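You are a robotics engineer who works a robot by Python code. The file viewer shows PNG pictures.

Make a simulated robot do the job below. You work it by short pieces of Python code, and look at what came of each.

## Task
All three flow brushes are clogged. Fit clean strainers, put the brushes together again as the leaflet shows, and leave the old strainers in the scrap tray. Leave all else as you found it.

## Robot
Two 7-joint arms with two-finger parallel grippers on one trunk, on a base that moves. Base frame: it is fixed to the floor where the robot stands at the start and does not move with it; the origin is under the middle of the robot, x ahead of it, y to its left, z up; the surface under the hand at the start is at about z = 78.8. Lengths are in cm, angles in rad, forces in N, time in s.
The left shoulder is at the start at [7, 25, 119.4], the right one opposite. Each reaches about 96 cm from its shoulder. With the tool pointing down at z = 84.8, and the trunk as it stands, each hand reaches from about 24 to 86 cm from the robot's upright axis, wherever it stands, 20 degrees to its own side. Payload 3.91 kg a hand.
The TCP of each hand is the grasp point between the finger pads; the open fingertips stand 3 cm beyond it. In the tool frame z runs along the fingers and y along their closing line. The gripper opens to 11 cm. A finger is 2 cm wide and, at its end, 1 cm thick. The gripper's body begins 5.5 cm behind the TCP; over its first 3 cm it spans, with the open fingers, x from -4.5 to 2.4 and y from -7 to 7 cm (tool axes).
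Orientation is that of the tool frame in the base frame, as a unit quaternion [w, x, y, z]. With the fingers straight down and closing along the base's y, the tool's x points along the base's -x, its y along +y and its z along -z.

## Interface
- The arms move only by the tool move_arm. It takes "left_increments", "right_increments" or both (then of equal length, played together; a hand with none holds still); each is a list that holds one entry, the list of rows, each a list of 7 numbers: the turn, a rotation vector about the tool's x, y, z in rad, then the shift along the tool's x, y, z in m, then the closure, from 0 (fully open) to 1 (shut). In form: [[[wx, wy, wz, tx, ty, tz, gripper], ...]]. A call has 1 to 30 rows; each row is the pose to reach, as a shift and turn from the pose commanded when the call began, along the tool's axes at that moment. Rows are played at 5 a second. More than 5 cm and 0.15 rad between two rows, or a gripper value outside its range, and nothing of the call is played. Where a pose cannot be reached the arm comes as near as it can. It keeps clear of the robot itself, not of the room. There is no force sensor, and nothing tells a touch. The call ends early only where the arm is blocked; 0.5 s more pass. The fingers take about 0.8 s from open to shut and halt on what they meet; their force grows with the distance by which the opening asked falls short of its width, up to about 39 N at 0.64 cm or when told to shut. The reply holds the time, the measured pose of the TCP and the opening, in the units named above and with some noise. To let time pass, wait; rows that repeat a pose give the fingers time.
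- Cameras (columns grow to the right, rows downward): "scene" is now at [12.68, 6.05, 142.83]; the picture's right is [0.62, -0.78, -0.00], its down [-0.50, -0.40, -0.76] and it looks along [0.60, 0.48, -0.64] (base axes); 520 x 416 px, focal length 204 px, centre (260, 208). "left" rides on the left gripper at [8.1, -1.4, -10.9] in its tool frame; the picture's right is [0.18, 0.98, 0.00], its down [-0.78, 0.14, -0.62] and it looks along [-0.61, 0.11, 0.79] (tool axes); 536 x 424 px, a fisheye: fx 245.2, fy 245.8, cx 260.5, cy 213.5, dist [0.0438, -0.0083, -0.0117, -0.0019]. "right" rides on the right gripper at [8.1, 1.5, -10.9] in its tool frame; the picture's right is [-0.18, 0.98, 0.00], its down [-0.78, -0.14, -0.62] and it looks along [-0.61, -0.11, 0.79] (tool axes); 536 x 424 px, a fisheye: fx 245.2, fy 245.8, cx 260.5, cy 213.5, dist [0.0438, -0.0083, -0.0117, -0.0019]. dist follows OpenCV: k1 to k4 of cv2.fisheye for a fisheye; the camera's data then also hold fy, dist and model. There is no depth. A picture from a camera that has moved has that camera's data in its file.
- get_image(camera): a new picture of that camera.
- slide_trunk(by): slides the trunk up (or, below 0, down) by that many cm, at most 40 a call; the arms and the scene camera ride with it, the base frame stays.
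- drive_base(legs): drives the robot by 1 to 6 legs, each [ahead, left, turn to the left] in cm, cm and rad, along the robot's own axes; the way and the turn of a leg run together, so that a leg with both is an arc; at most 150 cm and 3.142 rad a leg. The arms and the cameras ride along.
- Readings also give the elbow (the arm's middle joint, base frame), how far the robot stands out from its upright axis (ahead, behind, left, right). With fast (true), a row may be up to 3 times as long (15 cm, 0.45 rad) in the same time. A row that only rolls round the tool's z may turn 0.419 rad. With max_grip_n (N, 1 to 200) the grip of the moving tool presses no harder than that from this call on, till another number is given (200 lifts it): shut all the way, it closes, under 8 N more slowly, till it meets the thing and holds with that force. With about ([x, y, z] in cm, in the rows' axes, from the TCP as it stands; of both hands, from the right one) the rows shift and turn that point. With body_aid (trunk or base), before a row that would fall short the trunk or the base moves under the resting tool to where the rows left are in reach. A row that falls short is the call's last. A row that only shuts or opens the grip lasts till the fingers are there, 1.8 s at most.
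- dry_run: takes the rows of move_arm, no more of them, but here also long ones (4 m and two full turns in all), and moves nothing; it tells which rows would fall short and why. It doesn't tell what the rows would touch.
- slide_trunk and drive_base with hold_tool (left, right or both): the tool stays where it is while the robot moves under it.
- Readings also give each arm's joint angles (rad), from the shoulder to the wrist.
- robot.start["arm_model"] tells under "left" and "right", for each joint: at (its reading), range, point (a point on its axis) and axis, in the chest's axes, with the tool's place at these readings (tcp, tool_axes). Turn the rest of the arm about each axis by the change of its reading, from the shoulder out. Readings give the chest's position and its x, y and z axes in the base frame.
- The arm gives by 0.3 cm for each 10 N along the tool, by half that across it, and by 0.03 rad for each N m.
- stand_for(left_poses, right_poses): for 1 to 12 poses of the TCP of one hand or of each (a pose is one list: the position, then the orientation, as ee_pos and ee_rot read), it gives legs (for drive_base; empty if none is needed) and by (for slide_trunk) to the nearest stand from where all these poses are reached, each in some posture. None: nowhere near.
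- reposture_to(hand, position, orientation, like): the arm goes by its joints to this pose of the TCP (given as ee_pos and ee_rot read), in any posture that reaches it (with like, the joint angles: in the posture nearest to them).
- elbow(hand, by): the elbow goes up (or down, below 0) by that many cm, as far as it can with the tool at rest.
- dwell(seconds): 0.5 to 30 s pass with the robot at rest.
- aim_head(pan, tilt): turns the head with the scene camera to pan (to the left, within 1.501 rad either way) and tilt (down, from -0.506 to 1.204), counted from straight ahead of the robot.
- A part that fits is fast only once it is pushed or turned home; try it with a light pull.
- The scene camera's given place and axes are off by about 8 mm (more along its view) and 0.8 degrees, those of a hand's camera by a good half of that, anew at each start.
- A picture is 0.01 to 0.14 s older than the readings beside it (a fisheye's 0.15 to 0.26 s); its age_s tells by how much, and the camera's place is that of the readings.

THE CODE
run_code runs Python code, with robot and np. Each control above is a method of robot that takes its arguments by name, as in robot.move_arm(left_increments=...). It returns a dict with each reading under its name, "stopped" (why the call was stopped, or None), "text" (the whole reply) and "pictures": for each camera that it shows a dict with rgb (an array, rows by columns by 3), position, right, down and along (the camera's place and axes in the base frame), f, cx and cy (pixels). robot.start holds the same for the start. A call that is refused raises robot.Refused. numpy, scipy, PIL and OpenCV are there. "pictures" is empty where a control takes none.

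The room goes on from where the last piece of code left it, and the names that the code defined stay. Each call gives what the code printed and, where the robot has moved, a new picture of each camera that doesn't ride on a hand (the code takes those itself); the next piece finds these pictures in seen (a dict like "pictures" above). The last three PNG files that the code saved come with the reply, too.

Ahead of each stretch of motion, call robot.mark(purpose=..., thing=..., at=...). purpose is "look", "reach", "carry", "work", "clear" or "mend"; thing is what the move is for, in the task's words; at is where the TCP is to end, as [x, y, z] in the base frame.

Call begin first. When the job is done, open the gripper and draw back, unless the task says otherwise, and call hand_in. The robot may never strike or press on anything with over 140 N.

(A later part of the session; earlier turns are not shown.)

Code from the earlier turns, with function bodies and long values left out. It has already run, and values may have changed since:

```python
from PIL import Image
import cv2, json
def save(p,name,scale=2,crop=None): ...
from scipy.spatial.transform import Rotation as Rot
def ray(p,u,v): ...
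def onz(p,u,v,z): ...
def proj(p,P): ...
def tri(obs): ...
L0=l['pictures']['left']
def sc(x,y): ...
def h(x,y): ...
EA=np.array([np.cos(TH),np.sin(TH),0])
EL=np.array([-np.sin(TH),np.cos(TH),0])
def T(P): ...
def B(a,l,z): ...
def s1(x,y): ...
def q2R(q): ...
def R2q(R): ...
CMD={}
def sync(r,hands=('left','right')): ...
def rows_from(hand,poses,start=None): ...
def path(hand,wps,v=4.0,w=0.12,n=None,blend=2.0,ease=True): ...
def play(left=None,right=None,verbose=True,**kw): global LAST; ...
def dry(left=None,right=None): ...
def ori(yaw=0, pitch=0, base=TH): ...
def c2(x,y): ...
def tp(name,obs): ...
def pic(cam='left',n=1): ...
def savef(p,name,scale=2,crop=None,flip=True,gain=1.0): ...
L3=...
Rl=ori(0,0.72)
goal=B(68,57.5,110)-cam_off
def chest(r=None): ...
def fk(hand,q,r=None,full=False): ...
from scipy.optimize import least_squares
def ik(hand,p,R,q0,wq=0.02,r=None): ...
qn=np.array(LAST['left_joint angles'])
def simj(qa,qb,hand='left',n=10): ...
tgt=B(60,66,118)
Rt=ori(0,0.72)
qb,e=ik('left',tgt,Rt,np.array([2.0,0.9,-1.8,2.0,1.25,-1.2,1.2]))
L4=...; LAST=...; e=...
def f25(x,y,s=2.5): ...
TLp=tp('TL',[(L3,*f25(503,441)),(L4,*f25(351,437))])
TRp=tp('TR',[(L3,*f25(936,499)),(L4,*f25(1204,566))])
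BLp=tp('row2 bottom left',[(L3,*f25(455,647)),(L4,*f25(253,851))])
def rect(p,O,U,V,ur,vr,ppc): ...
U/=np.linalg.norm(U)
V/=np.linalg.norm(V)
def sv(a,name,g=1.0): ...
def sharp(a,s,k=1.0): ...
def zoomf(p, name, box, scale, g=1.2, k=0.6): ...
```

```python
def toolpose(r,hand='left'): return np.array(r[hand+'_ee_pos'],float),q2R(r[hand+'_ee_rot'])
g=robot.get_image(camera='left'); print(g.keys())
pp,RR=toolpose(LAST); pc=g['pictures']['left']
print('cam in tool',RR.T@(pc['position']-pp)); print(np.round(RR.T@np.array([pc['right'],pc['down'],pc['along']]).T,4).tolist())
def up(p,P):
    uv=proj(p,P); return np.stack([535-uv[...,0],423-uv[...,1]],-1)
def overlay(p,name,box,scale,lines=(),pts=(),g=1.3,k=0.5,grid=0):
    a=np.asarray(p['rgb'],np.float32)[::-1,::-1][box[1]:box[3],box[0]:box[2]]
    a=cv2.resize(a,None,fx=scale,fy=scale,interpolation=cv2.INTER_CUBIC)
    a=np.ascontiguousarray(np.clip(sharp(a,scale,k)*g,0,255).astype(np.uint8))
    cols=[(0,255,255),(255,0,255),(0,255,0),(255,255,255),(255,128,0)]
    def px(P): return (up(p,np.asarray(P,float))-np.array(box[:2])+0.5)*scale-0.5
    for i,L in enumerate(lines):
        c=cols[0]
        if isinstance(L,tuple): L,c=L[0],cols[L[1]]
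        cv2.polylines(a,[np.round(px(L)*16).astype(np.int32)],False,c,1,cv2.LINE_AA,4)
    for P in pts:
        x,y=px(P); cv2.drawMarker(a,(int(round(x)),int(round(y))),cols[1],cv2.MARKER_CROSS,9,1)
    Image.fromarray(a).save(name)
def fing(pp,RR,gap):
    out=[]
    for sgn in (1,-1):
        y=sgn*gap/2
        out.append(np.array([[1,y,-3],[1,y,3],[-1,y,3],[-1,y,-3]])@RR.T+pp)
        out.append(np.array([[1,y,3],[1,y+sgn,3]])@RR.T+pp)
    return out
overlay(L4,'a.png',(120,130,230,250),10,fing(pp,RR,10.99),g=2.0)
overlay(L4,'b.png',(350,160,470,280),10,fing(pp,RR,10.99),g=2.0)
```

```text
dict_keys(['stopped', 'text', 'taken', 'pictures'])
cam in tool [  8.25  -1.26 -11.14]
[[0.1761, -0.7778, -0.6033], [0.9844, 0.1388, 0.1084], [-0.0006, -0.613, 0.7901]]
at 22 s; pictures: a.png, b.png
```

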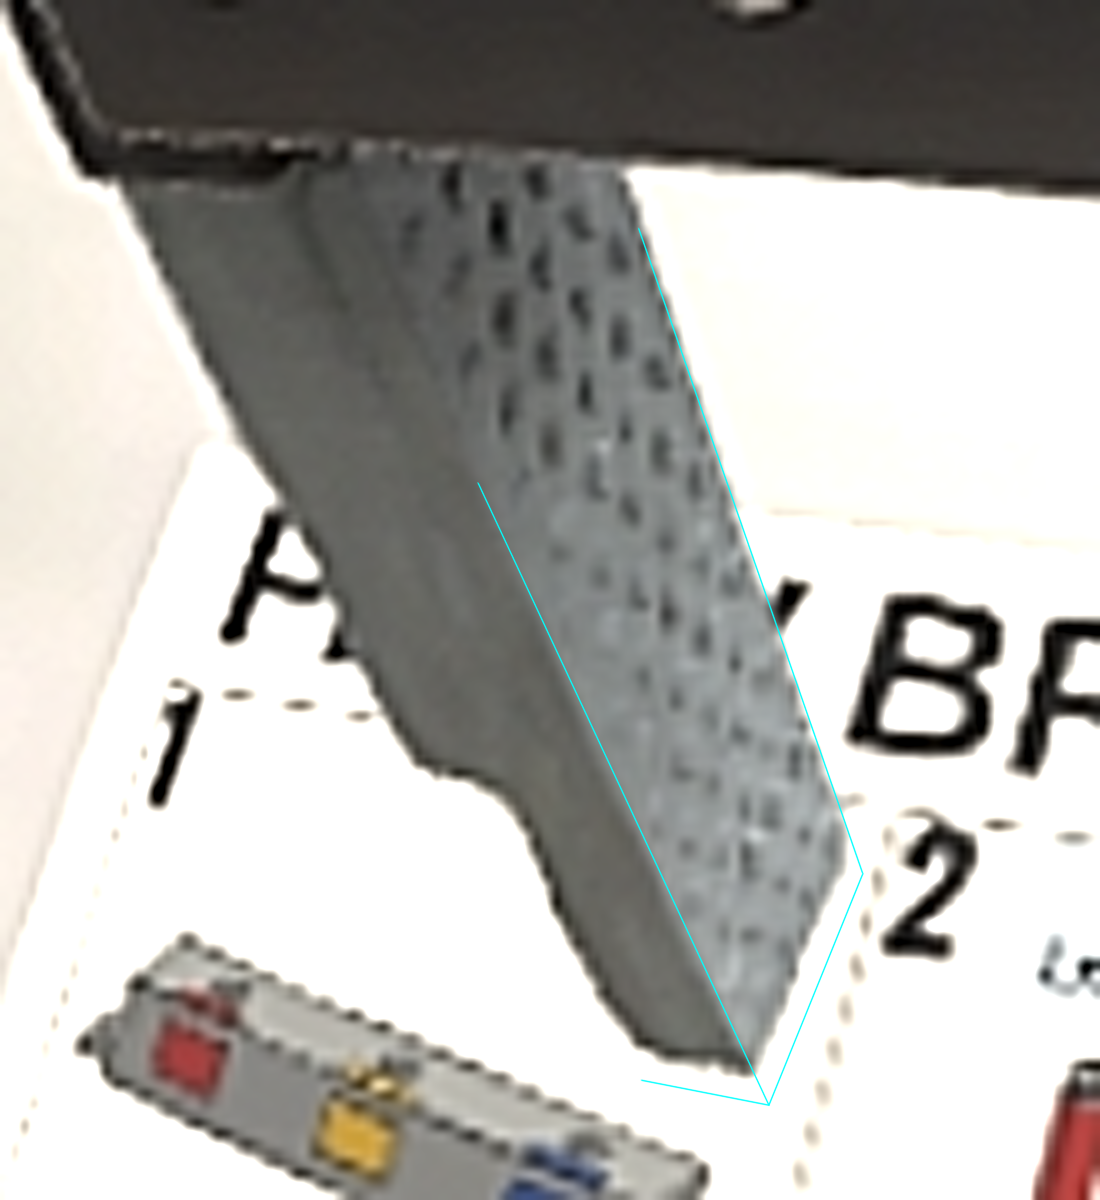

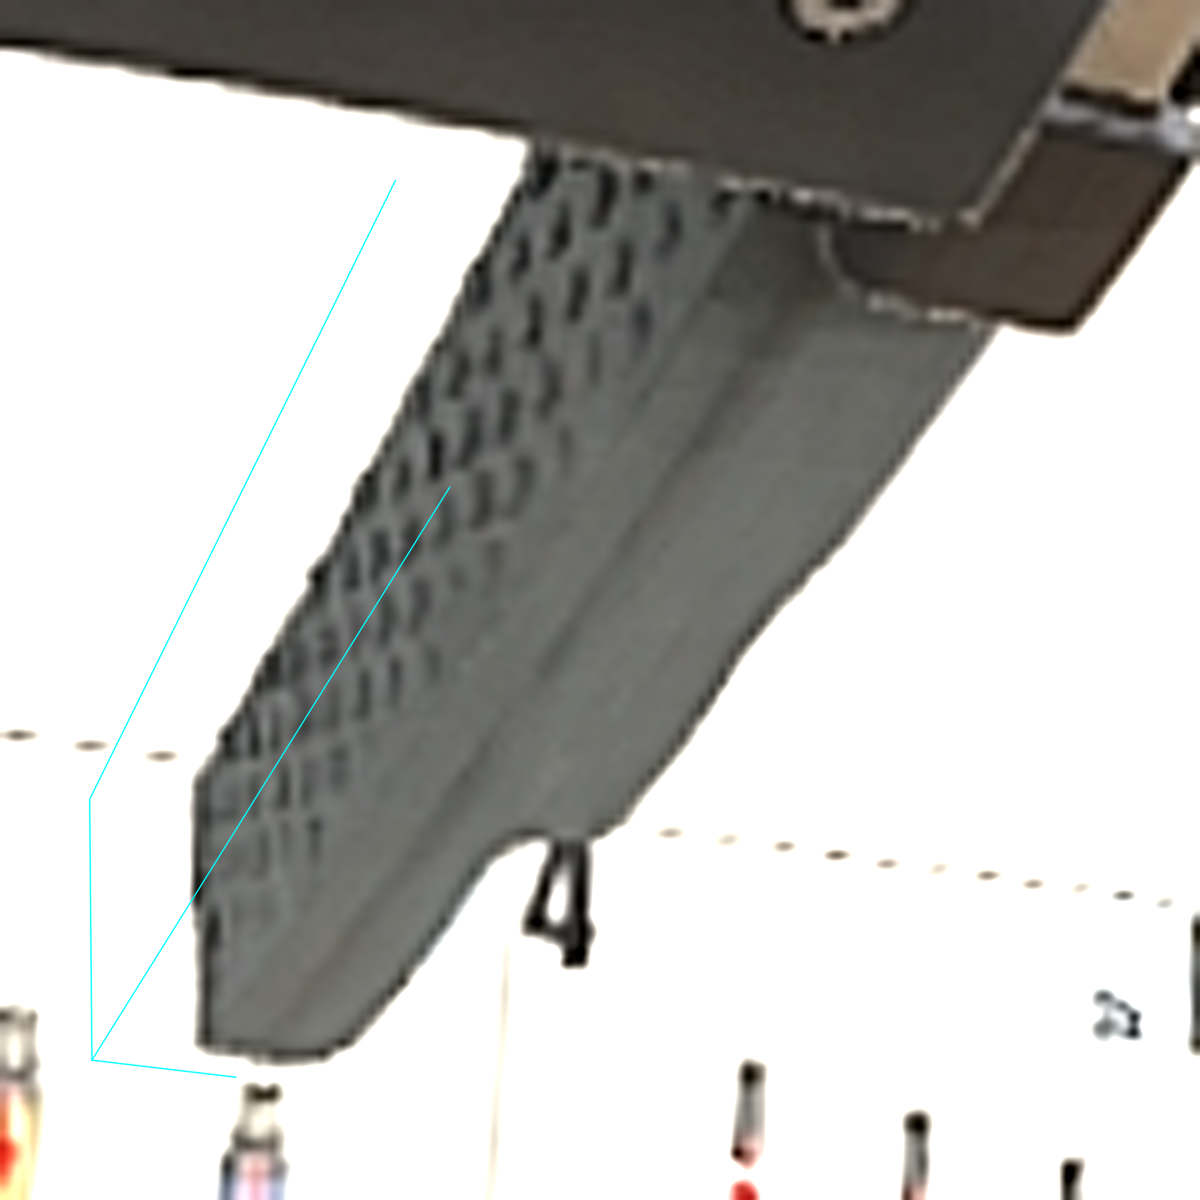

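```python
keys=dict(red=(B(57.5,60.2,106),ori()),blue=(B(57.5,43.3,106),ori()),ring=(B(57.5,52,96),ori()),head=(B(75,81.7,88),ori()),strn=(B(67,81.7,85),ori()),strip=(B(69,47.5,83),ori()),board1=(B(62,24,84),ori()),board2=(B(74,22,84),ori()),tray=(B(87,28.4,86),ori(0,0.3)),tray0=(B(87,28.4,86),ori()))
for ba,bl in ((8,27),(11,27),(13,28)):
    fake={'chest position':B(ba+0.4,bl,119.5),'chest axes':LAST['chest axes']}
    print(ba,bl)
    for n,(p,R) in keys.items():
        q,e=ik('left',p,R,np.array([1.5,0.7,-1.4,1.7,1.4,-1.6,1.0]),r=fake)
        print('  ',n,q,'err %.2f'%e,'elbow',T(fk('left',q,fake,True)[2][3]))
print(robot.stand_for(left_poses=[[*map(float,p),*R2q(R)] for p,R in keys.values()])['text'])
```

```text
8 27
   red [ 1.52  1.16 -1.35  2.05  1.63 -1.73  0.9 ] err 0.00 elbow [ 33.21  87.54 119.1 ]
   blue [ 1.54  0.77 -1.38  2.05  1.63 -1.73  1.29] err 0.00 elbow [ 45.6   77.87 119.01]
   ring [ 1.37  0.99 -1.46  2.08  1.45 -1.57  1.09] err 0.00 elbow [ 38.69  83.92 115.16]
   head [ 1.28  0.98 -1.43  1.09  1.48 -1.41  0.11] err 0.00 elbow [ 38.51  83.7  113.13]
   strn [ 1.22  1.17 -1.49  1.39  1.48 -1.31  0.23] err 0.00 elbow [ 31.8   87.76 113.86]
   strip [ 1.23  0.69 -1.53  1.59  1.3  -1.4   0.93] err 0.00 elbow [ 45.71  75.47 108.92]
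   board1 [ 1.23  0.25 -1.56  1.59  1.24 -1.5   1.35] err 0.00 elbow [ 52.22  59.58 106.34]
   board2 [ 1.28  0.07 -1.53  1.09  1.3  -1.45  1.03] err 0.00 elbow [ 53.59  52.51 108.03]
   tray [ 1.33  0.08 -1.55  0.85  1.17 -1.21  0.84] err 0.00 elbow [ 54.17  52.8  110.21]
   tray0 [ 1.36 -0.18 -1.45  0.26  1.37 -1.41  0.45] err 0.00 elbow [ 53.36  42.52 111.46]
11 27
   red [ 1.52  1.22 -1.35  2.14  1.65 -1.72  0.94] err 0.00 elbow [ 34.24  88.46 119.25]
   blue [ 1.54  0.79 -1.38  2.14  1.65 -1.72  1.36] err 0.00 elbow [ 47.94  78.62 119.17]
   ring [ 1.37  1.03 -1.47  2.17  1.44 -1.57  1.14] err 0.00 elbow [ 40.37  84.85 115.29]
   head [ 1.27  1.06 -1.45  1.22  1.48 -1.39  0.16] err 0.00 elbow [ 38.77  85.63 113.68]
   strn [ 1.22  1.25 -1.52  1.49  1.48 -1.28  0.26] err 0.00 elbow [ 32.28  88.94 114.72]
   strip [ 1.22  0.73 -1.54  1.7   1.28 -1.4   0.99] err 0.00 elbow [ 47.55  76.9  108.95]
   board1 [ 1.21  0.27 -1.57  1.68  1.22 -1.51  1.43] err 0.00 elbow [ 54.88  60.25 105.81]
   board2 [ 1.27  0.12 -1.54  1.22  1.29 -1.46  1.12] err 0.00 elbow [ 56.38  54.27 107.62]
   tray [ 1.33  0.15 -1.55  1.03  1.13 -1.24  0.95] err 0.00 elbow [ 56.91  55.62 109.9 ]
   tray0 [ 1.34  0.   -1.48  0.67  1.36 -1.44  0.67] err 0.00 elbow [ 57.16  49.7  110.35]
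13 28
   red [ 1.52  1.23 -1.35  2.21  1.66 -1.72  0.99] err 0.00 elbow [ 35.77  89.67 119.33]
   blue [ 1.55  0.78 -1.38  2.19  1.66 -1.72  1.43] err 0.00 elbow [ 50.31  79.2  119.33]
   ring [ 1.36  1.03 -1.47  2.23  1.44 -1.57  1.2 ] err 0.00 elbow [ 42.39  85.83 115.19]
   head [ 1.27  1.11 -1.46  1.32  1.48 -1.38  0.22] err 0.00 elbow [ 39.12  87.64 114.09]
   strn [ 1.22  1.29 -1.54  1.58  1.47 -1.27  0.31] err 0.00 elbow [ 32.82  90.53 115.24]
   strip [ 1.21  0.74 -1.55  1.76  1.27 -1.4   1.05] err 0.00 elbow [ 49.28  78.13 108.77]
   board1 [ 1.2   0.25 -1.58  1.72  1.2  -1.53  1.48] err 0.00 elbow [ 56.85  60.62 105.37]
   board2 [ 1.26  0.12 -1.55  1.28  1.28 -1.47  1.18] err 0.00 elbow [ 58.29  55.27 107.34]
   tray [ 1.32  0.17 -1.56  1.11  1.11 -1.27  1.02] err 0.00 elbow [ 58.79  57.24 109.69]
   tray0 [ 1.33  0.04 -1.49  0.8   1.35 -1.45  0.76] err 0.00 elbow [ 59.14  52.3  110.03]
legs: [[15.0, -7.5, 0.0], [0.0, 0.0, -0.524]]
by: 0.0
at 22 s; pictures: scene
```

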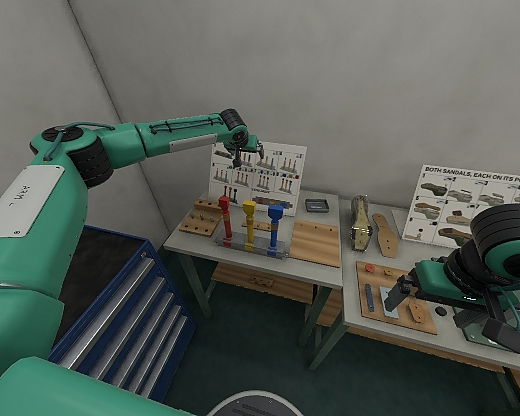

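```python
robot.mark(purpose='reach',thing='flow brushes (stand from which rack, boards and scrap tray are in reach)',at=list(map(float,CMD['left'][0])))
r_=robot.drive_base(legs=[[16,-7.5,0]],hold_tool='left'); print(r_['text']); LAST=r_
r_=robot.slide_trunk(by=10,hold_tool='left'); print(r_['text']); LAST=r_; sync(r_)
print(T(r_['left_ee_pos']),T(r_['left_elbow']),T(r_['chest position']))
L5=pic('left',4)
pp,RR=toolpose(LAST); print('cam in tool',RR.T@(L5['position']-pp))
pl=path('left',[(B(70,60,114),ori(0,0.35)),(B(58,60.2,112),ori())]); d=dry(left=pl)
```

```text
time_s: 26.7
left_ee_pos: [56.89, 82.76, 107.33]
left_ee_rot: [0.349, -0.159, 0.922, 0.058]
left_finger_gap: 10.99
left_joint angles: [1.782, 1.025, -1.787, 1.857, 1.072, -1.047, 1.009]
left_elbow: [11.12, 93.58, 123.79]
right_ee_pos: [46.48, 19.02, 104.92]
right_ee_rot: [-0.001, -0.165, 0.986, -0.001]
right_finger_gap: 11.01
right_joint angles: [1.436, 1.075, -1.264, 2.423, -1.471, 1.745, -1.794]
right_elbow: [48.11, -17.53, 117.83]
trunk travel left (down, up): [-63.2, 30.8]
robot x, y, heading: [2.55, 29.33, 0.333]
stands out: [71.5, 29.0, 66.0, 66.6]
chest position: [2.95, 29.52, 119.57]
chest axes: [[0.9451, 0.3268, -0.0031], [-0.3268, 0.9451, -0.0002], [0.0028, 0.0012, 1.0]]
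head pan, tilt: [0.248, 0.721]
time_s: 28.8
left_ee_pos: [56.85, 82.68, 107.25]
left_ee_rot: [0.348, -0.159, 0.922, 0.058]
left_finger_gap: 10.99
left_joint angles: [1.628, 1.007, -1.852, 1.838, 0.874, -0.92, 1.14]
left_elbow: [11.79, 93.52, 130.23]
right_ee_pos: [46.44, 18.95, 114.84]
right_ee_rot: [0.0, -0.166, 0.986, -0.001]
right_finger_gap: 11.01
right_joint angles: [1.445, 1.075, -1.267, 2.421, -1.466, 1.744, -1.796]
right_elbow: [48.42, -17.37, 127.23]
trunk travel left (down, up): [-73.2, 20.8]
robot x, y, heading: [2.54, 29.33, 0.333]
stands out: [71.5, 29.0, 65.8, 66.6]
chest position: [3.0, 29.62, 129.55]
chest axes: [[0.9451, 0.3268, -0.0034], [-0.3268, 0.9451, -0.0001], [0.0032, 0.0012, 1.0]]
head pan, tilt: [0.248, 0.721]
[ 81.17  58.99 107.25] [ 42.3   84.23 130.23] [ 12.71  26.92 129.55]
cam in tool [  8.08  -1.34 -10.91]
every row is in reach
at 29 s; pictures: scene
```

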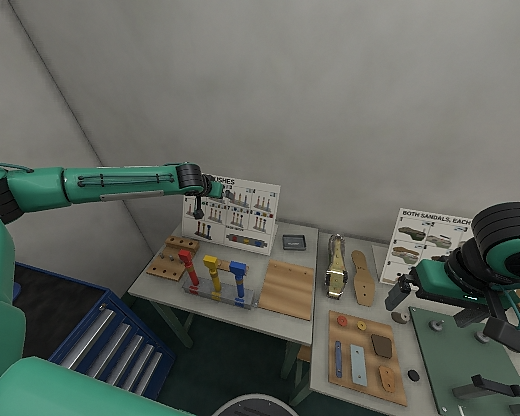

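```python
S5=seen['scene']
robot.mark(purpose='reach',thing='cap of the red flow brush',at=list(map(float,B(57.5,60.2,102.5))))
play(left=path('left',[(B(69,60,110),ori())]))
L6=pic('left',4); r6=LAST
play(left=path('left',[(B(57.5,60.2,107),ori(),0.45)]))
L7=pic('left',4); r7=LAST
print(T(LAST['left_elbow']))
for r__,p__ in ((r6,L6),(r7,L7)):
    pp,RR=toolpose(r__); print('cam in tool',RR.T@(p__['position']-pp))
savef(L6,'a.png',2.5,gain=1.2); savef(L7,'b.png',2.5,gain=1.2)
```

```text
left t 31.5 T [ 69.08  59.84 109.82] err [ 0.08 -0.16 -0.18] rot err [-4. -1. -1.] gap 10.99 q [1.792, 1.023, -1.868, 1.84, 1.649, -1.435, 0.803]
left t 32.9 T [ 57.45  60.13 107.1 ] err [-0.05 -0.07  0.1 ] rot err [-1. -4.  0.] gap 6.09 q [1.745, 1.237, -1.887, 2.197, 1.52, -1.412, 0.963]
[ 34.62  88.99 131.92]
cam in tool [  8.1   -1.35 -10.74]
cam in tool [  8.05  -1.42 -10.6 ]
at 33 s; pictures: scene, a.png, b.png
```

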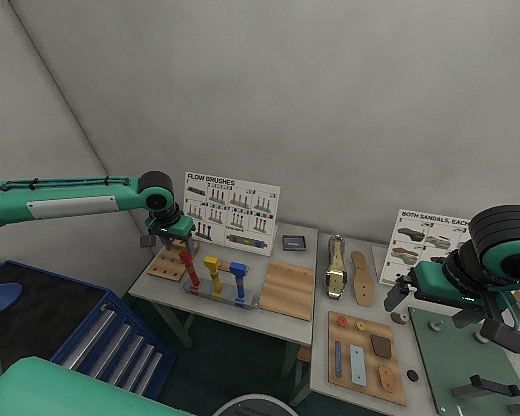

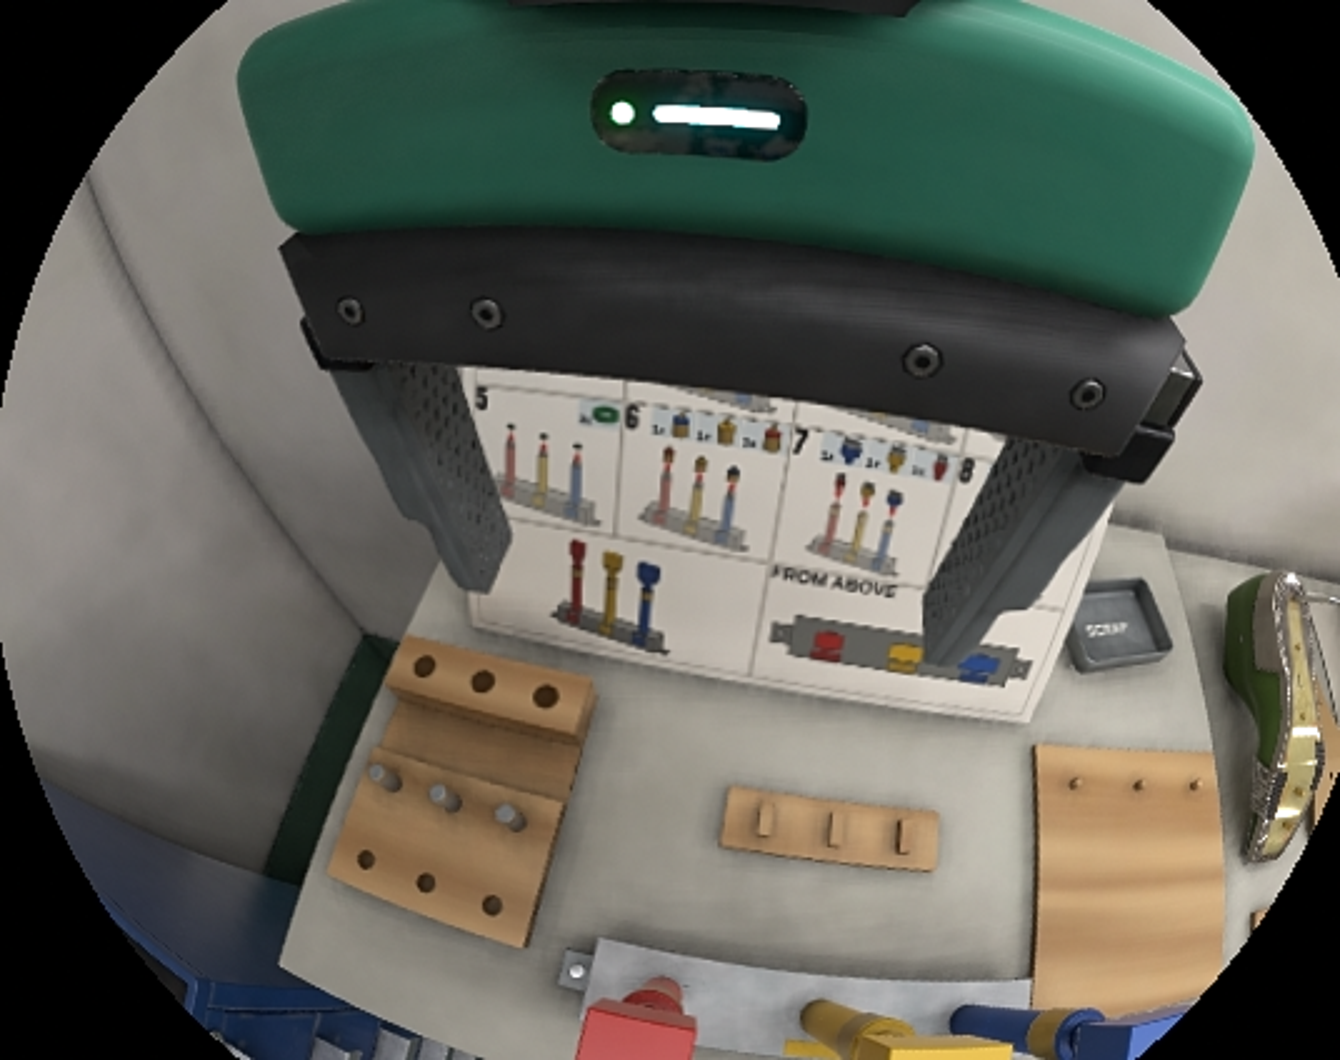

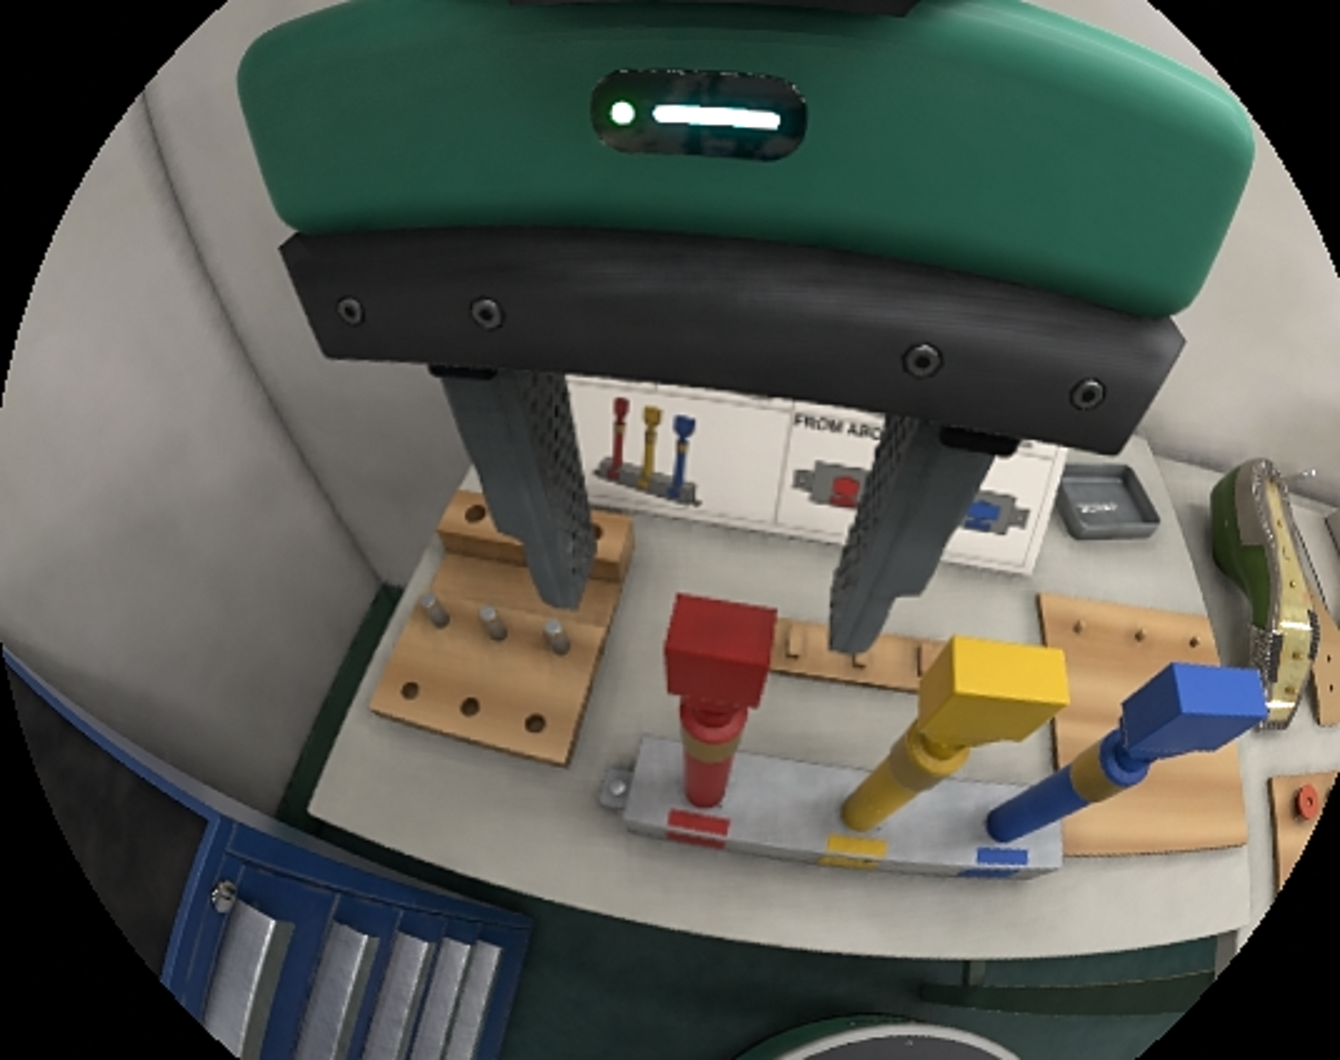

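```python
import time
L7=pic('left',6)
pp,RR=toolpose(r7); print('cam in tool',RR.T@(L7['position']-pp))
# nominal mount, from the start (at rest)
p0_,R0_=toolpose(robot.start)
def orth(M): u,s_,vt=np.linalg.svd(M); return u@vt
def camR(p): return orth(np.array([p['right'],p['down'],p['along']]).T)
MT=R0_.T@(L0['position']-p0_); MR=R0_.T@camR(L0); print(MT,np.round(MR,4))
pp,RR=toolpose(r_); print(RR.T@(L5['position']-pp),np.round(RR.T@camR(L5),4))
MT=np.array([8.08,-1.40,-10.86]); MR=orth((MR+RR.T@camR(L5))/2)
def tool_of(p):
    p=p.get('raw',p); R=camR(p)@MR.T; return np.array(p['position'])-R@MT,R
CAL=np.zeros(7)
def cor(p,cal=None,d=None):
    cal=CAL if cal is None else cal; p=p.get('raw',p)
    t,R=tool_of(p)
    if d is not None: t=t+d[:3]; R=Rot.from_rotvec(d[3:]).as_matrix()@R
    Rc=R@Rot.from_rotvec(cal[3:6]).as_matrix()@MR
    q=dict(p); q['raw']=p; q['position']=t+R@(MT+cal[:3]); q['right'],q['down'],q['along']=Rc.T
    q['f']=p['f']*(1+cal[6]); q['fy']=p['fy']*(1+cal[6])
    return q
VIEWS=dict(L0=L0,L3=L3,L4=L4,L5=L5,L6=L6,L7=L7)
def onplane(p,u,v,O,N):
    o,d=ray(p,u,v); return o+d*((O-o)@N)/(d@N)
NL=np.cross(U,V)
feats={}
for i,(x,y) in enumerate([(483,398),(632,417),(800,440),(605,413),(680,425),(727,432),(772,438),(850,450),(897,458),(940,467),(577,555),(649,574),(790,575),(875,590),(827,645),(905,658),(978,668),(780,633),(700,515),(858,540),(545,495),(1027,720)]):
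    feats['leaf%d'%i]=dict(P=onplane(L6,*f25(x,y),TLp,NL),U=U,V=V,ref='L6',r=1.4)
for i,(x,y) in enumerate([(532,548),(772,585),(1015,627),(790,535),(600,500),(1168,645),(665,570),(400,605),(990,845),(1110,848)]):
    feats['leafb%d'%i]=dict(P=onplane(L4,*f25(x,y),TLp,NL),U=U,V=V,ref='L4',r=1.6)
for n,(x,y,z) in dict(f1=(366,860,80.2),f2=(426,882,80.2),f3=(492,905,80.2),b1=(425,666,82),b2=(483,681,82),b3=(546,696,82)).items():
    feats[n]=dict(P=onz(L6,*f25(x,y),z),U=EA,V=EL,ref='L6',r=1.1)
for n,(x,y,z) in dict(labr=(698,825,82.5),laby=(857,847,82.5),labb=(1002,857,82.5)).items():
    feats[n]=dict(P=onz(L7,*f25(x,y),z),U=EA,V=EL,ref='L7',r=1.9)
def gray(a): return np.asarray(a,np.float32)
def match(f,pv,pref,search=1.5,ppc=20):
    r=f['r']
    t=rect(pref,f['P'],f['U'],f['V'],(-r,r+1e-6),(-r,r+1e-6),ppc); im=rect(pv,f['P'],f['U'],f['V'],(-r-search,r+search+1e-6),(-r-search,r+search+1e-6),ppc)
    t=cv2.GaussianBlur(t,(0,0),1.5); im=cv2.GaussianBlur(im,(0,0),1.5)
    m=cv2.matchTemplate(im,t,cv2.TM_CCOEFF_NORMED); _,mx,_,(x,y)=cv2.minMaxLoc(m)
    if not(0<x<m.shape[1]-1 and 0<y<m.shape[0]-1): return None,0
    dx=0.5*(m[y,x-1]-m[y,x+1])/(m[y,x-1]-2*m[y,x]+m[y,x+1]); dy=0.5*(m[y-1,x]-m[y+1,x])/(m[y-1,x]-2*m[y,x]+m[y+1,x])
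    return proj(pv,f['P']+f['U']*((x+dx)/ppc-search)+f['V']*((y+dy)/ppc-search)),mx
def collect(views,search=1.5,thr=0.82):
    obs=[]
    for n,f in feats.items():
        o=[]
        for vn,pv in views.items():
            uv=proj(pv,f['P'])
            if not(8<uv[0]<528 and 8<uv[1]<416): continue
            if vn==f['ref']: o.append((n,vn,uv)); continue
            uv,mx=match(f,pv,views[f['ref']],search)
            if mx>thr: o.append((n,vn,uv))
        if len(o)>=2: obs+=o
    return obs
obs=collect(VIEWS)
for n in feats: print(n,[o[1] for o in obs if o[0]==n],end='; ')
zoomf(L7,'a.png',(200,190,360,300),8,1.6); zoomf(L7,'b.png',(350,235,520,345),8); zoomf(L3,'c.png',(190,250,430,340),6)
```

```text
cam in tool [  8.05  -1.42 -10.6 ]
[  8.12  -1.47 -10.78] [[ 0.18 -0.77 -0.61]
 [ 0.98  0.14  0.11]
 [-0.   -0.62  0.79]]
[  8.08  -1.34 -10.91] [[ 0.18 -0.78 -0.6 ]
 [ 0.98  0.14  0.11]
 [ 0.   -0.61  0.79]]
leaf0 []; leaf1 ['L0', 'L3', 'L4', 'L5', 'L6']; leaf2 ['L3', 'L4', 'L5', 'L6']; leaf3 ['L0', 'L3', 'L4', 'L5', 'L6']; leaf4 ['L3', 'L4', 'L5', 'L6']; leaf5 ['L3', 'L4', 'L5', 'L6']; leaf6 ['L3', 'L4', 'L5', 'L6']; leaf7 ['L3', 'L4', 'L5', 'L6']; leaf8 ['L3', 'L4', 'L5', 'L6']; leaf9 ['L3', 'L4', 'L5', 'L6']; leaf10 ['L4', 'L5', 'L6', 'L7']; leaf11 ['L0', 'L4', 'L5', 'L6', 'L7']; leaf12 ['L3', 'L4', 'L5', 'L6', 'L7']; leaf13 []; leaf14 ['L6', 'L7']; leaf15 []; leaf16 ['L3', 'L6', 'L7']; leaf17 ['L3', 'L6', 'L7']; leaf18 ['L3', 'L4', 'L5', 'L6']; leaf19 ['L4', 'L5', 'L6']; leaf20 ['L3', 'L4', 'L5', 'L6']; leaf21 ['L3', 'L6', 'L7']; leafb0 ['L4', 'L5']; leafb1 ['L3', 'L4', 'L5']; leafb2 ['L4', 'L5']; leafb3 ['L3', 'L4', 'L5']; leafb4 ['L0', 'L3', 'L4', 'L5']; leafb5 ['L3', 'L4', 'L5']; leafb6 ['L3', 'L4', 'L5']; leafb7 ['L0', 'L3', 'L4', 'L5']; leafb8 ['L3', 'L4',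 'L5', 'L6']; leafb9 ['L3', 'L4', 'L5']; f1 ['L3', 'L6', 'L7']; f2 ['L3', 'L6', 'L7']; f3 ['L3', 'L6', 'L7']; b1 ['L3', 'L6', 'L7']; b2 ['L3', 'L6']; b3 ['L3', 'L6']; labr []; laby []; labb [];
at 33 s; pictures: a.png, b.png, c.png
```

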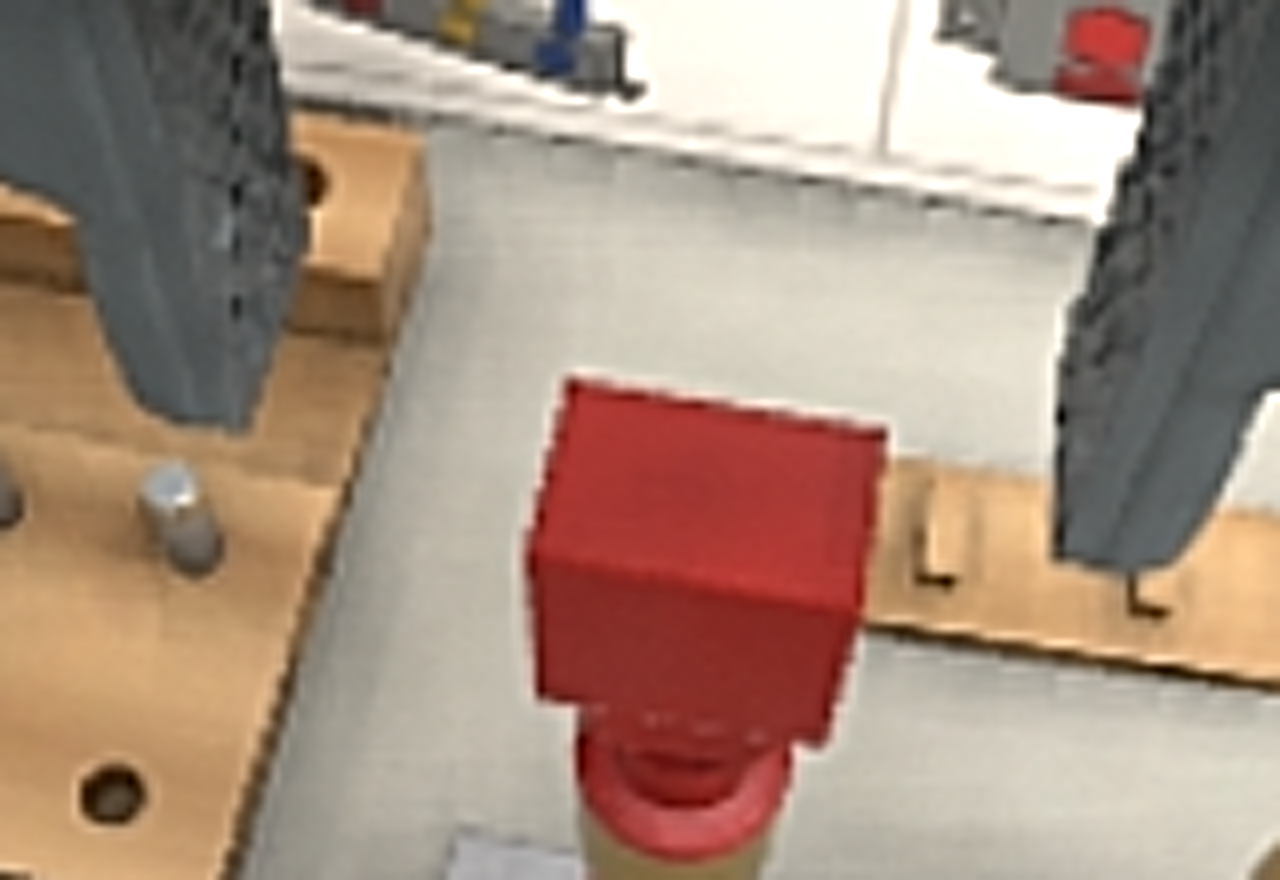

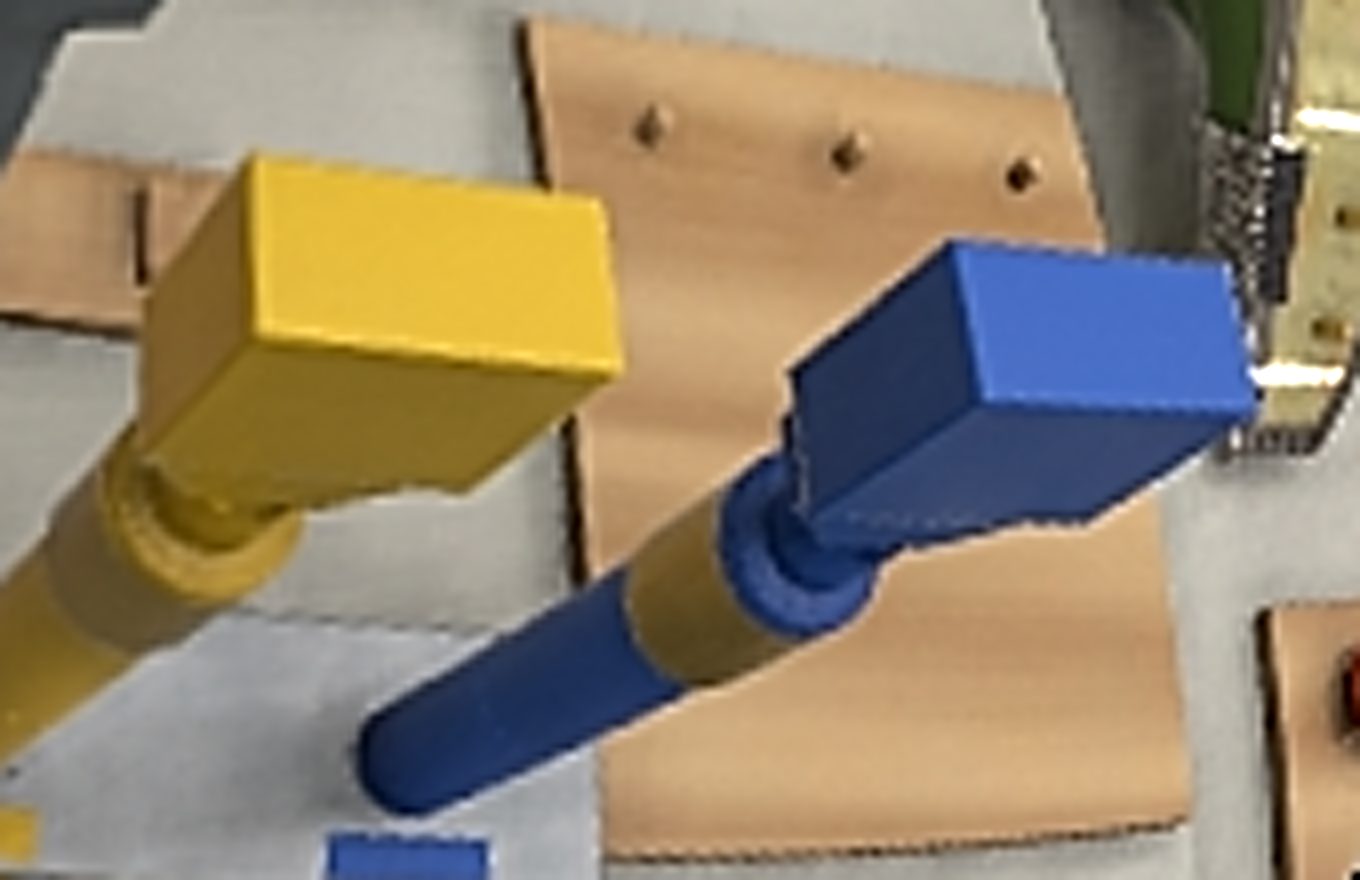

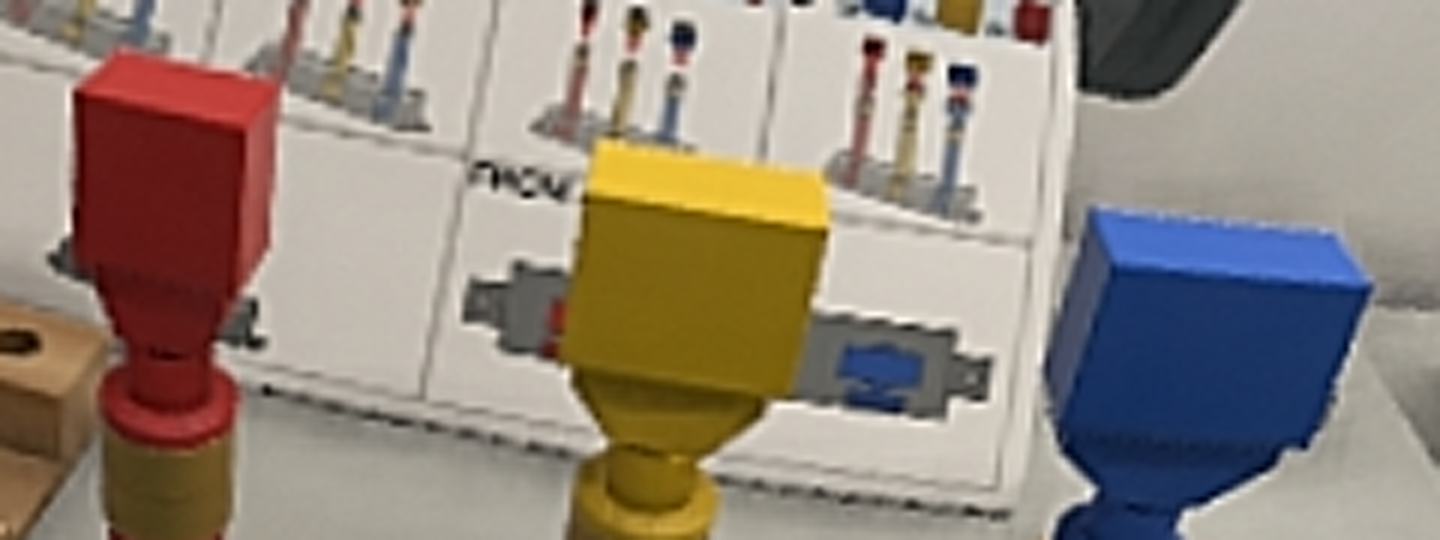

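```python
def zp(box,scale,x,y): return np.array([535-(box[0]+(x+0.5)/scale-0.5),423-(box[1]+(y+0.5)/scale-0.5)])
man=[]
A_=lambda x,y: zp((200,190),8,x,y); B_=lambda x,y: zp((350,235),8,x,y); C_=lambda x,y: zp((190,250),6,x,y)
for n,a,c in [('rBL',A_(566,376),C_(116,49)),('rBR',A_(889,428),C_(280,74)),('rFR',A_(858,608),C_(246,125)),('rFL',A_(525,552),C_(73,95)),('rbL',A_(537,697),C_(73,258)),('rbR',A_(828,745),C_(232,294)),
 ('yBL',B_(250,153),C_(595,139)),('yBR',B_(603,198),C_(824,170)),('yFR',B_(624,372),C_(830,229)),('yFL',B_(258,337),C_(586,194)),('ybL',B_(139,463),C_(556,365)),('ybR',B_(468,491),C_(789,397)),
 ('bBL',B_(953,239),C_(1088,207)),('bBR',B_(1229,263),C_(1340,231)),('bFR',B_(1259,411),C_(1374,286)),('bFL',B_(982,403),C_(1112,264)),('bbL',B_(812,531),C_(1058,432)),('bbR',B_(1090,522),C_(1310,447))]:
    man+=[(n,'L7',a),(n,'L3',c)]
# fingertip corners (x sign, y sign, gap, pixel)
FING=[(1,1,10.99,zp((120,130),10,752,1074)),(-1,1,10.99,zp((120,130),10,850,852)),(1,-1,10.99,zp((350,160),10,201,1047)),(-1,-1,10.99,zp((350,160),10,194,780)),
      (1,1,6.05,A_(247,433)),(-1,1,6.05,A_(310,230)),(1,-1,6.05,A_(1053,558)),(-1,-1,6.05,A_(1058,345))]
def BA(views,obs,fing=True,sp=0.06,sr=0.0015,verbose=True,usef=False):
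    names=sorted({o[0] for o in obs}); vns=list(views)
    P0=np.array([tri([(cor(views[v]),*uv) for n_,v,uv in obs if n_==n])[0] for n in names])
    byv={v:([names.index(o[0]) for o in obs if o[1]==v],np.array([o[2] for o in obs if o[1]==v])) for v in vns}
    def unpack(x): return x[:7],x[7:10],x[10:10+6*len(vns)].reshape(-1,6),x[10+6*len(vns):].reshape(-1,3)
    def f(x,split=False):
        cal,fg,D,P=unpack(x); res=[]; parts={}
        for i,v in enumerate(vns):
            idx,uv=byv[v]
            if len(idx): e=(proj(cor(views[v],cal,D[i]),P[idx])-uv)/0.35; res.append(e.ravel()); parts[v]=e*0.35
        if fing:
            pv=cor(views[vns[0]],cal); t,R=tool_of(pv)
            e=np.array([proj(pv,t+R@np.array([sx*fg[0],sy*(gp/2+fg[1]),fg[2]]))-uv for sx,sy,gp,uv in FING]); res.append(e.ravel()/0.5); parts['fing']=e
        res+= [D[:,:3].ravel()/sp,D[:,3:].ravel()/sr,cal[:3]/0.6,cal[3:6]/0.01,[cal[6]/(0.02 if usef else 1e-5)],(fg-[1,0,3])/[0.15,0.1,0.15]]
        return parts if split else np.concatenate(res)
    x0=np.r_[CAL,1,0,3,np.zeros(6*len(vns)),P0.ravel()]
    s_=least_squares(f,x0,loss='soft_l1',x_scale='jac',max_nfev=30)
    cal,fg,D,P=unpack(s_.x); cov=np.linalg.inv(s_.jac.T@s_.jac)
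    if verbose:
        print('cost',s_.cost,'cal t',cal[:3],'r mrad',cal[3:6]*1000,'f',round(cal[6],4),'sd',np.sqrt(np.diag(cov))[:3],np.sqrt(np.diag(cov))[3:7]*1000,'finger',fg)
        for k,e in f(s_.x,True).items(): print(' ',k,len(e),'rms %.2f'%np.sqrt((e**2).mean()),(T(D[vns.index(k)][:3]),D[vns.index(k)][3:]*1000) if k in vns else e.ravel())
    return cal,dict(zip(names,P)),dict(zip(vns,D))
cal,PT,DD=BA(VIEWS,obs+man,fing=False)
cal,PT,DD=BA(VIEWS,obs+man,usef=True)
cal,PT,DD=BA(VIEWS,obs+man)
for n in PT:
    if not n.startswith('leaf'): print(n,T(PT[n]))
```

```text
cost 14.519328147411409 cal t [0.09 0.43 0.47] r mrad [ 1.55  4.1  -1.61] f 0.0 sd [0.11 0.58 0.11] [2.32 3.09 2.08 0.01] finger [1. 0. 3.]
  L0 5 rms 0.20 (array([ 0.01, -0.02, -0.04]), array([-1.4 ,  0.89, -0.93]))
  L3 47 rms 0.10 (array([ 0.01,  0.03, -0.01]), array([2.62, 0.74, 0.78]))
  L4 25 rms 0.03 (array([ 0.  , -0.04, -0.03]), array([-0.46, -0.18,  0.08]))
  L5 25 rms 0.04 (array([-0.01, -0.02,  0.03]), array([-0.68, -0.21,  0.53]))
  L6 26 rms 0.09 (array([-0.05,  0.01, -0.01]), array([-0.22,  0.27, -0.48]))
  L7 29 rms 0.11 (array([0.03, 0.05, 0.1 ]), array([ 0.41, -1.74,  0.53]))
cost 20.119677694829527 cal t [-0.03  0.45  0.47] r mrad [ 0.49  2.19 -1.43] f 0.0013 sd [0.09 0.04 0.12] [2.12 3.73 1.55 2.85] finger [0.98 0.15 3.  ]
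  L0 5 rms 0.18 (array([-0.  ,  0.  , -0.03]), array([-0.78,  0.67,  0.02]))
  L3 47 rms 0.10 (array([ 0.03,  0.02, -0.06]), array([2.16, 1.08, 0.62]))
  L4 25 rms 0.03 (array([ 0.01, -0.04, -0.04]), array([-0.45, -0.21, -0.05]))
  L5 25 rms 0.04 (array([-0.  , -0.03,  0.01]), array([-0.68, -0.23,  0.39]))
  L6 26 rms 0.09 (array([-0.06,  0.  ,  0.04]), array([-0.27,  0.15, -0.52]))
  L7 29 rms 0.11 (array([0.02, 0.05, 0.17]), array([ 0.05, -1.63,  0.62]))
  fing 8 rms 0.44 [-0.14  0.06 -0.18  1.41  0.16 -0.07  0.33 -0.13  0.15  0.22 -0.01 -0.33  0.12 -0.05 -0.82  0.01]
cost 20.223340980330676 cal t [-0.06  0.46  0.49] r mrad [ 0.82  2.75 -1.28] f 0.0 sd [0.07 0.04 0.11] [2.02 3.37 1.52 0.01] finger [0.98 0.15 3.  ]
  L0 5 rms 0.19 (array([-0.  , -0.  , -0.03]), array([-1.04,  0.8 , -0.15]))
  L3 47 rms 0.10 (array([ 0.03,  0.03, -0.05]), array([2.2 , 0.92, 0.63]))
  L4 25 rms 0.03 (array([ 0.01, -0.04, -0.04]), array([-0.49, -0.23, -0.02]))
  L5 25 rms 0.04 (array([-0.  , -0.03,  0.01]), array([-0.72, -0.25,  0.41]))
  L6 26 rms 0.09 (array([-0.06,  0.01,  0.04]), array([-0.2 ,  0.15, -0.5 ]))
  L7 29 rms 0.11 (array([0.02, 0.05, 0.17]), array([ 0.16, -1.41,  0.68]))
  fing 8 rms 0.44 [-0.12  0.07 -0.16  1.42  0.14 -0.08  0.32 -0.14  0.13  0.22 -0.02 -0.33  0.13 -0.06 -0.81  0.01]
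b1 [73.83 79.51 83.56]
b2 [73.78 75.02 83.55]
b3 [73.73 70.52 83.53]
bBL [ 58.37  44.86 102.26]
bBR [ 58.39  40.23 102.21]
bFL [ 56.57  44.89 102.23]
bFR [ 56.57  40.32 102.2 ]
bbL [56.35 44.97 99.2 ]
bbR [56.54 40.34 99.08]
f1 [60.26 79.75 81.44]
f2 [60.3  75.25 81.45]
f3 [60.21 70.73 81.44]
rBL [ 58.62  61.2  102.21]
rBR [ 58.47  58.26 102.42]
rFL [ 56.86  61.22 102.12]
rFR [ 56.76  58.32 102.27]
rbL [56.76 61.17 99.12]
rbR [56.71 58.3  99.2 ]
yBL [ 58.49  53.01 102.24]
yBR [ 58.41  49.32 102.31]
yFL [ 56.68  52.99 102.19]
yFR [ 56.66  49.3  102.23]
ybL [56.64 53.03 99.06]
ybR [56.65 49.34 99.1 ]
at 33 s; pictures: none, as the robot has not moved
```

```python
CAL=cal.copy()
CV={k:cor(v,CAL,DD[k]) for k,v in VIEWS.items()}
zoomf(L6,'a.png',(280,220,500,410),6); zoomf(L3,'b.png',(235,325,485,424),6); zoomf(L7,'c.png',(300,175,510,350),6)
```

```text
at 33 s; pictures: a.png, b.png, c.png
```

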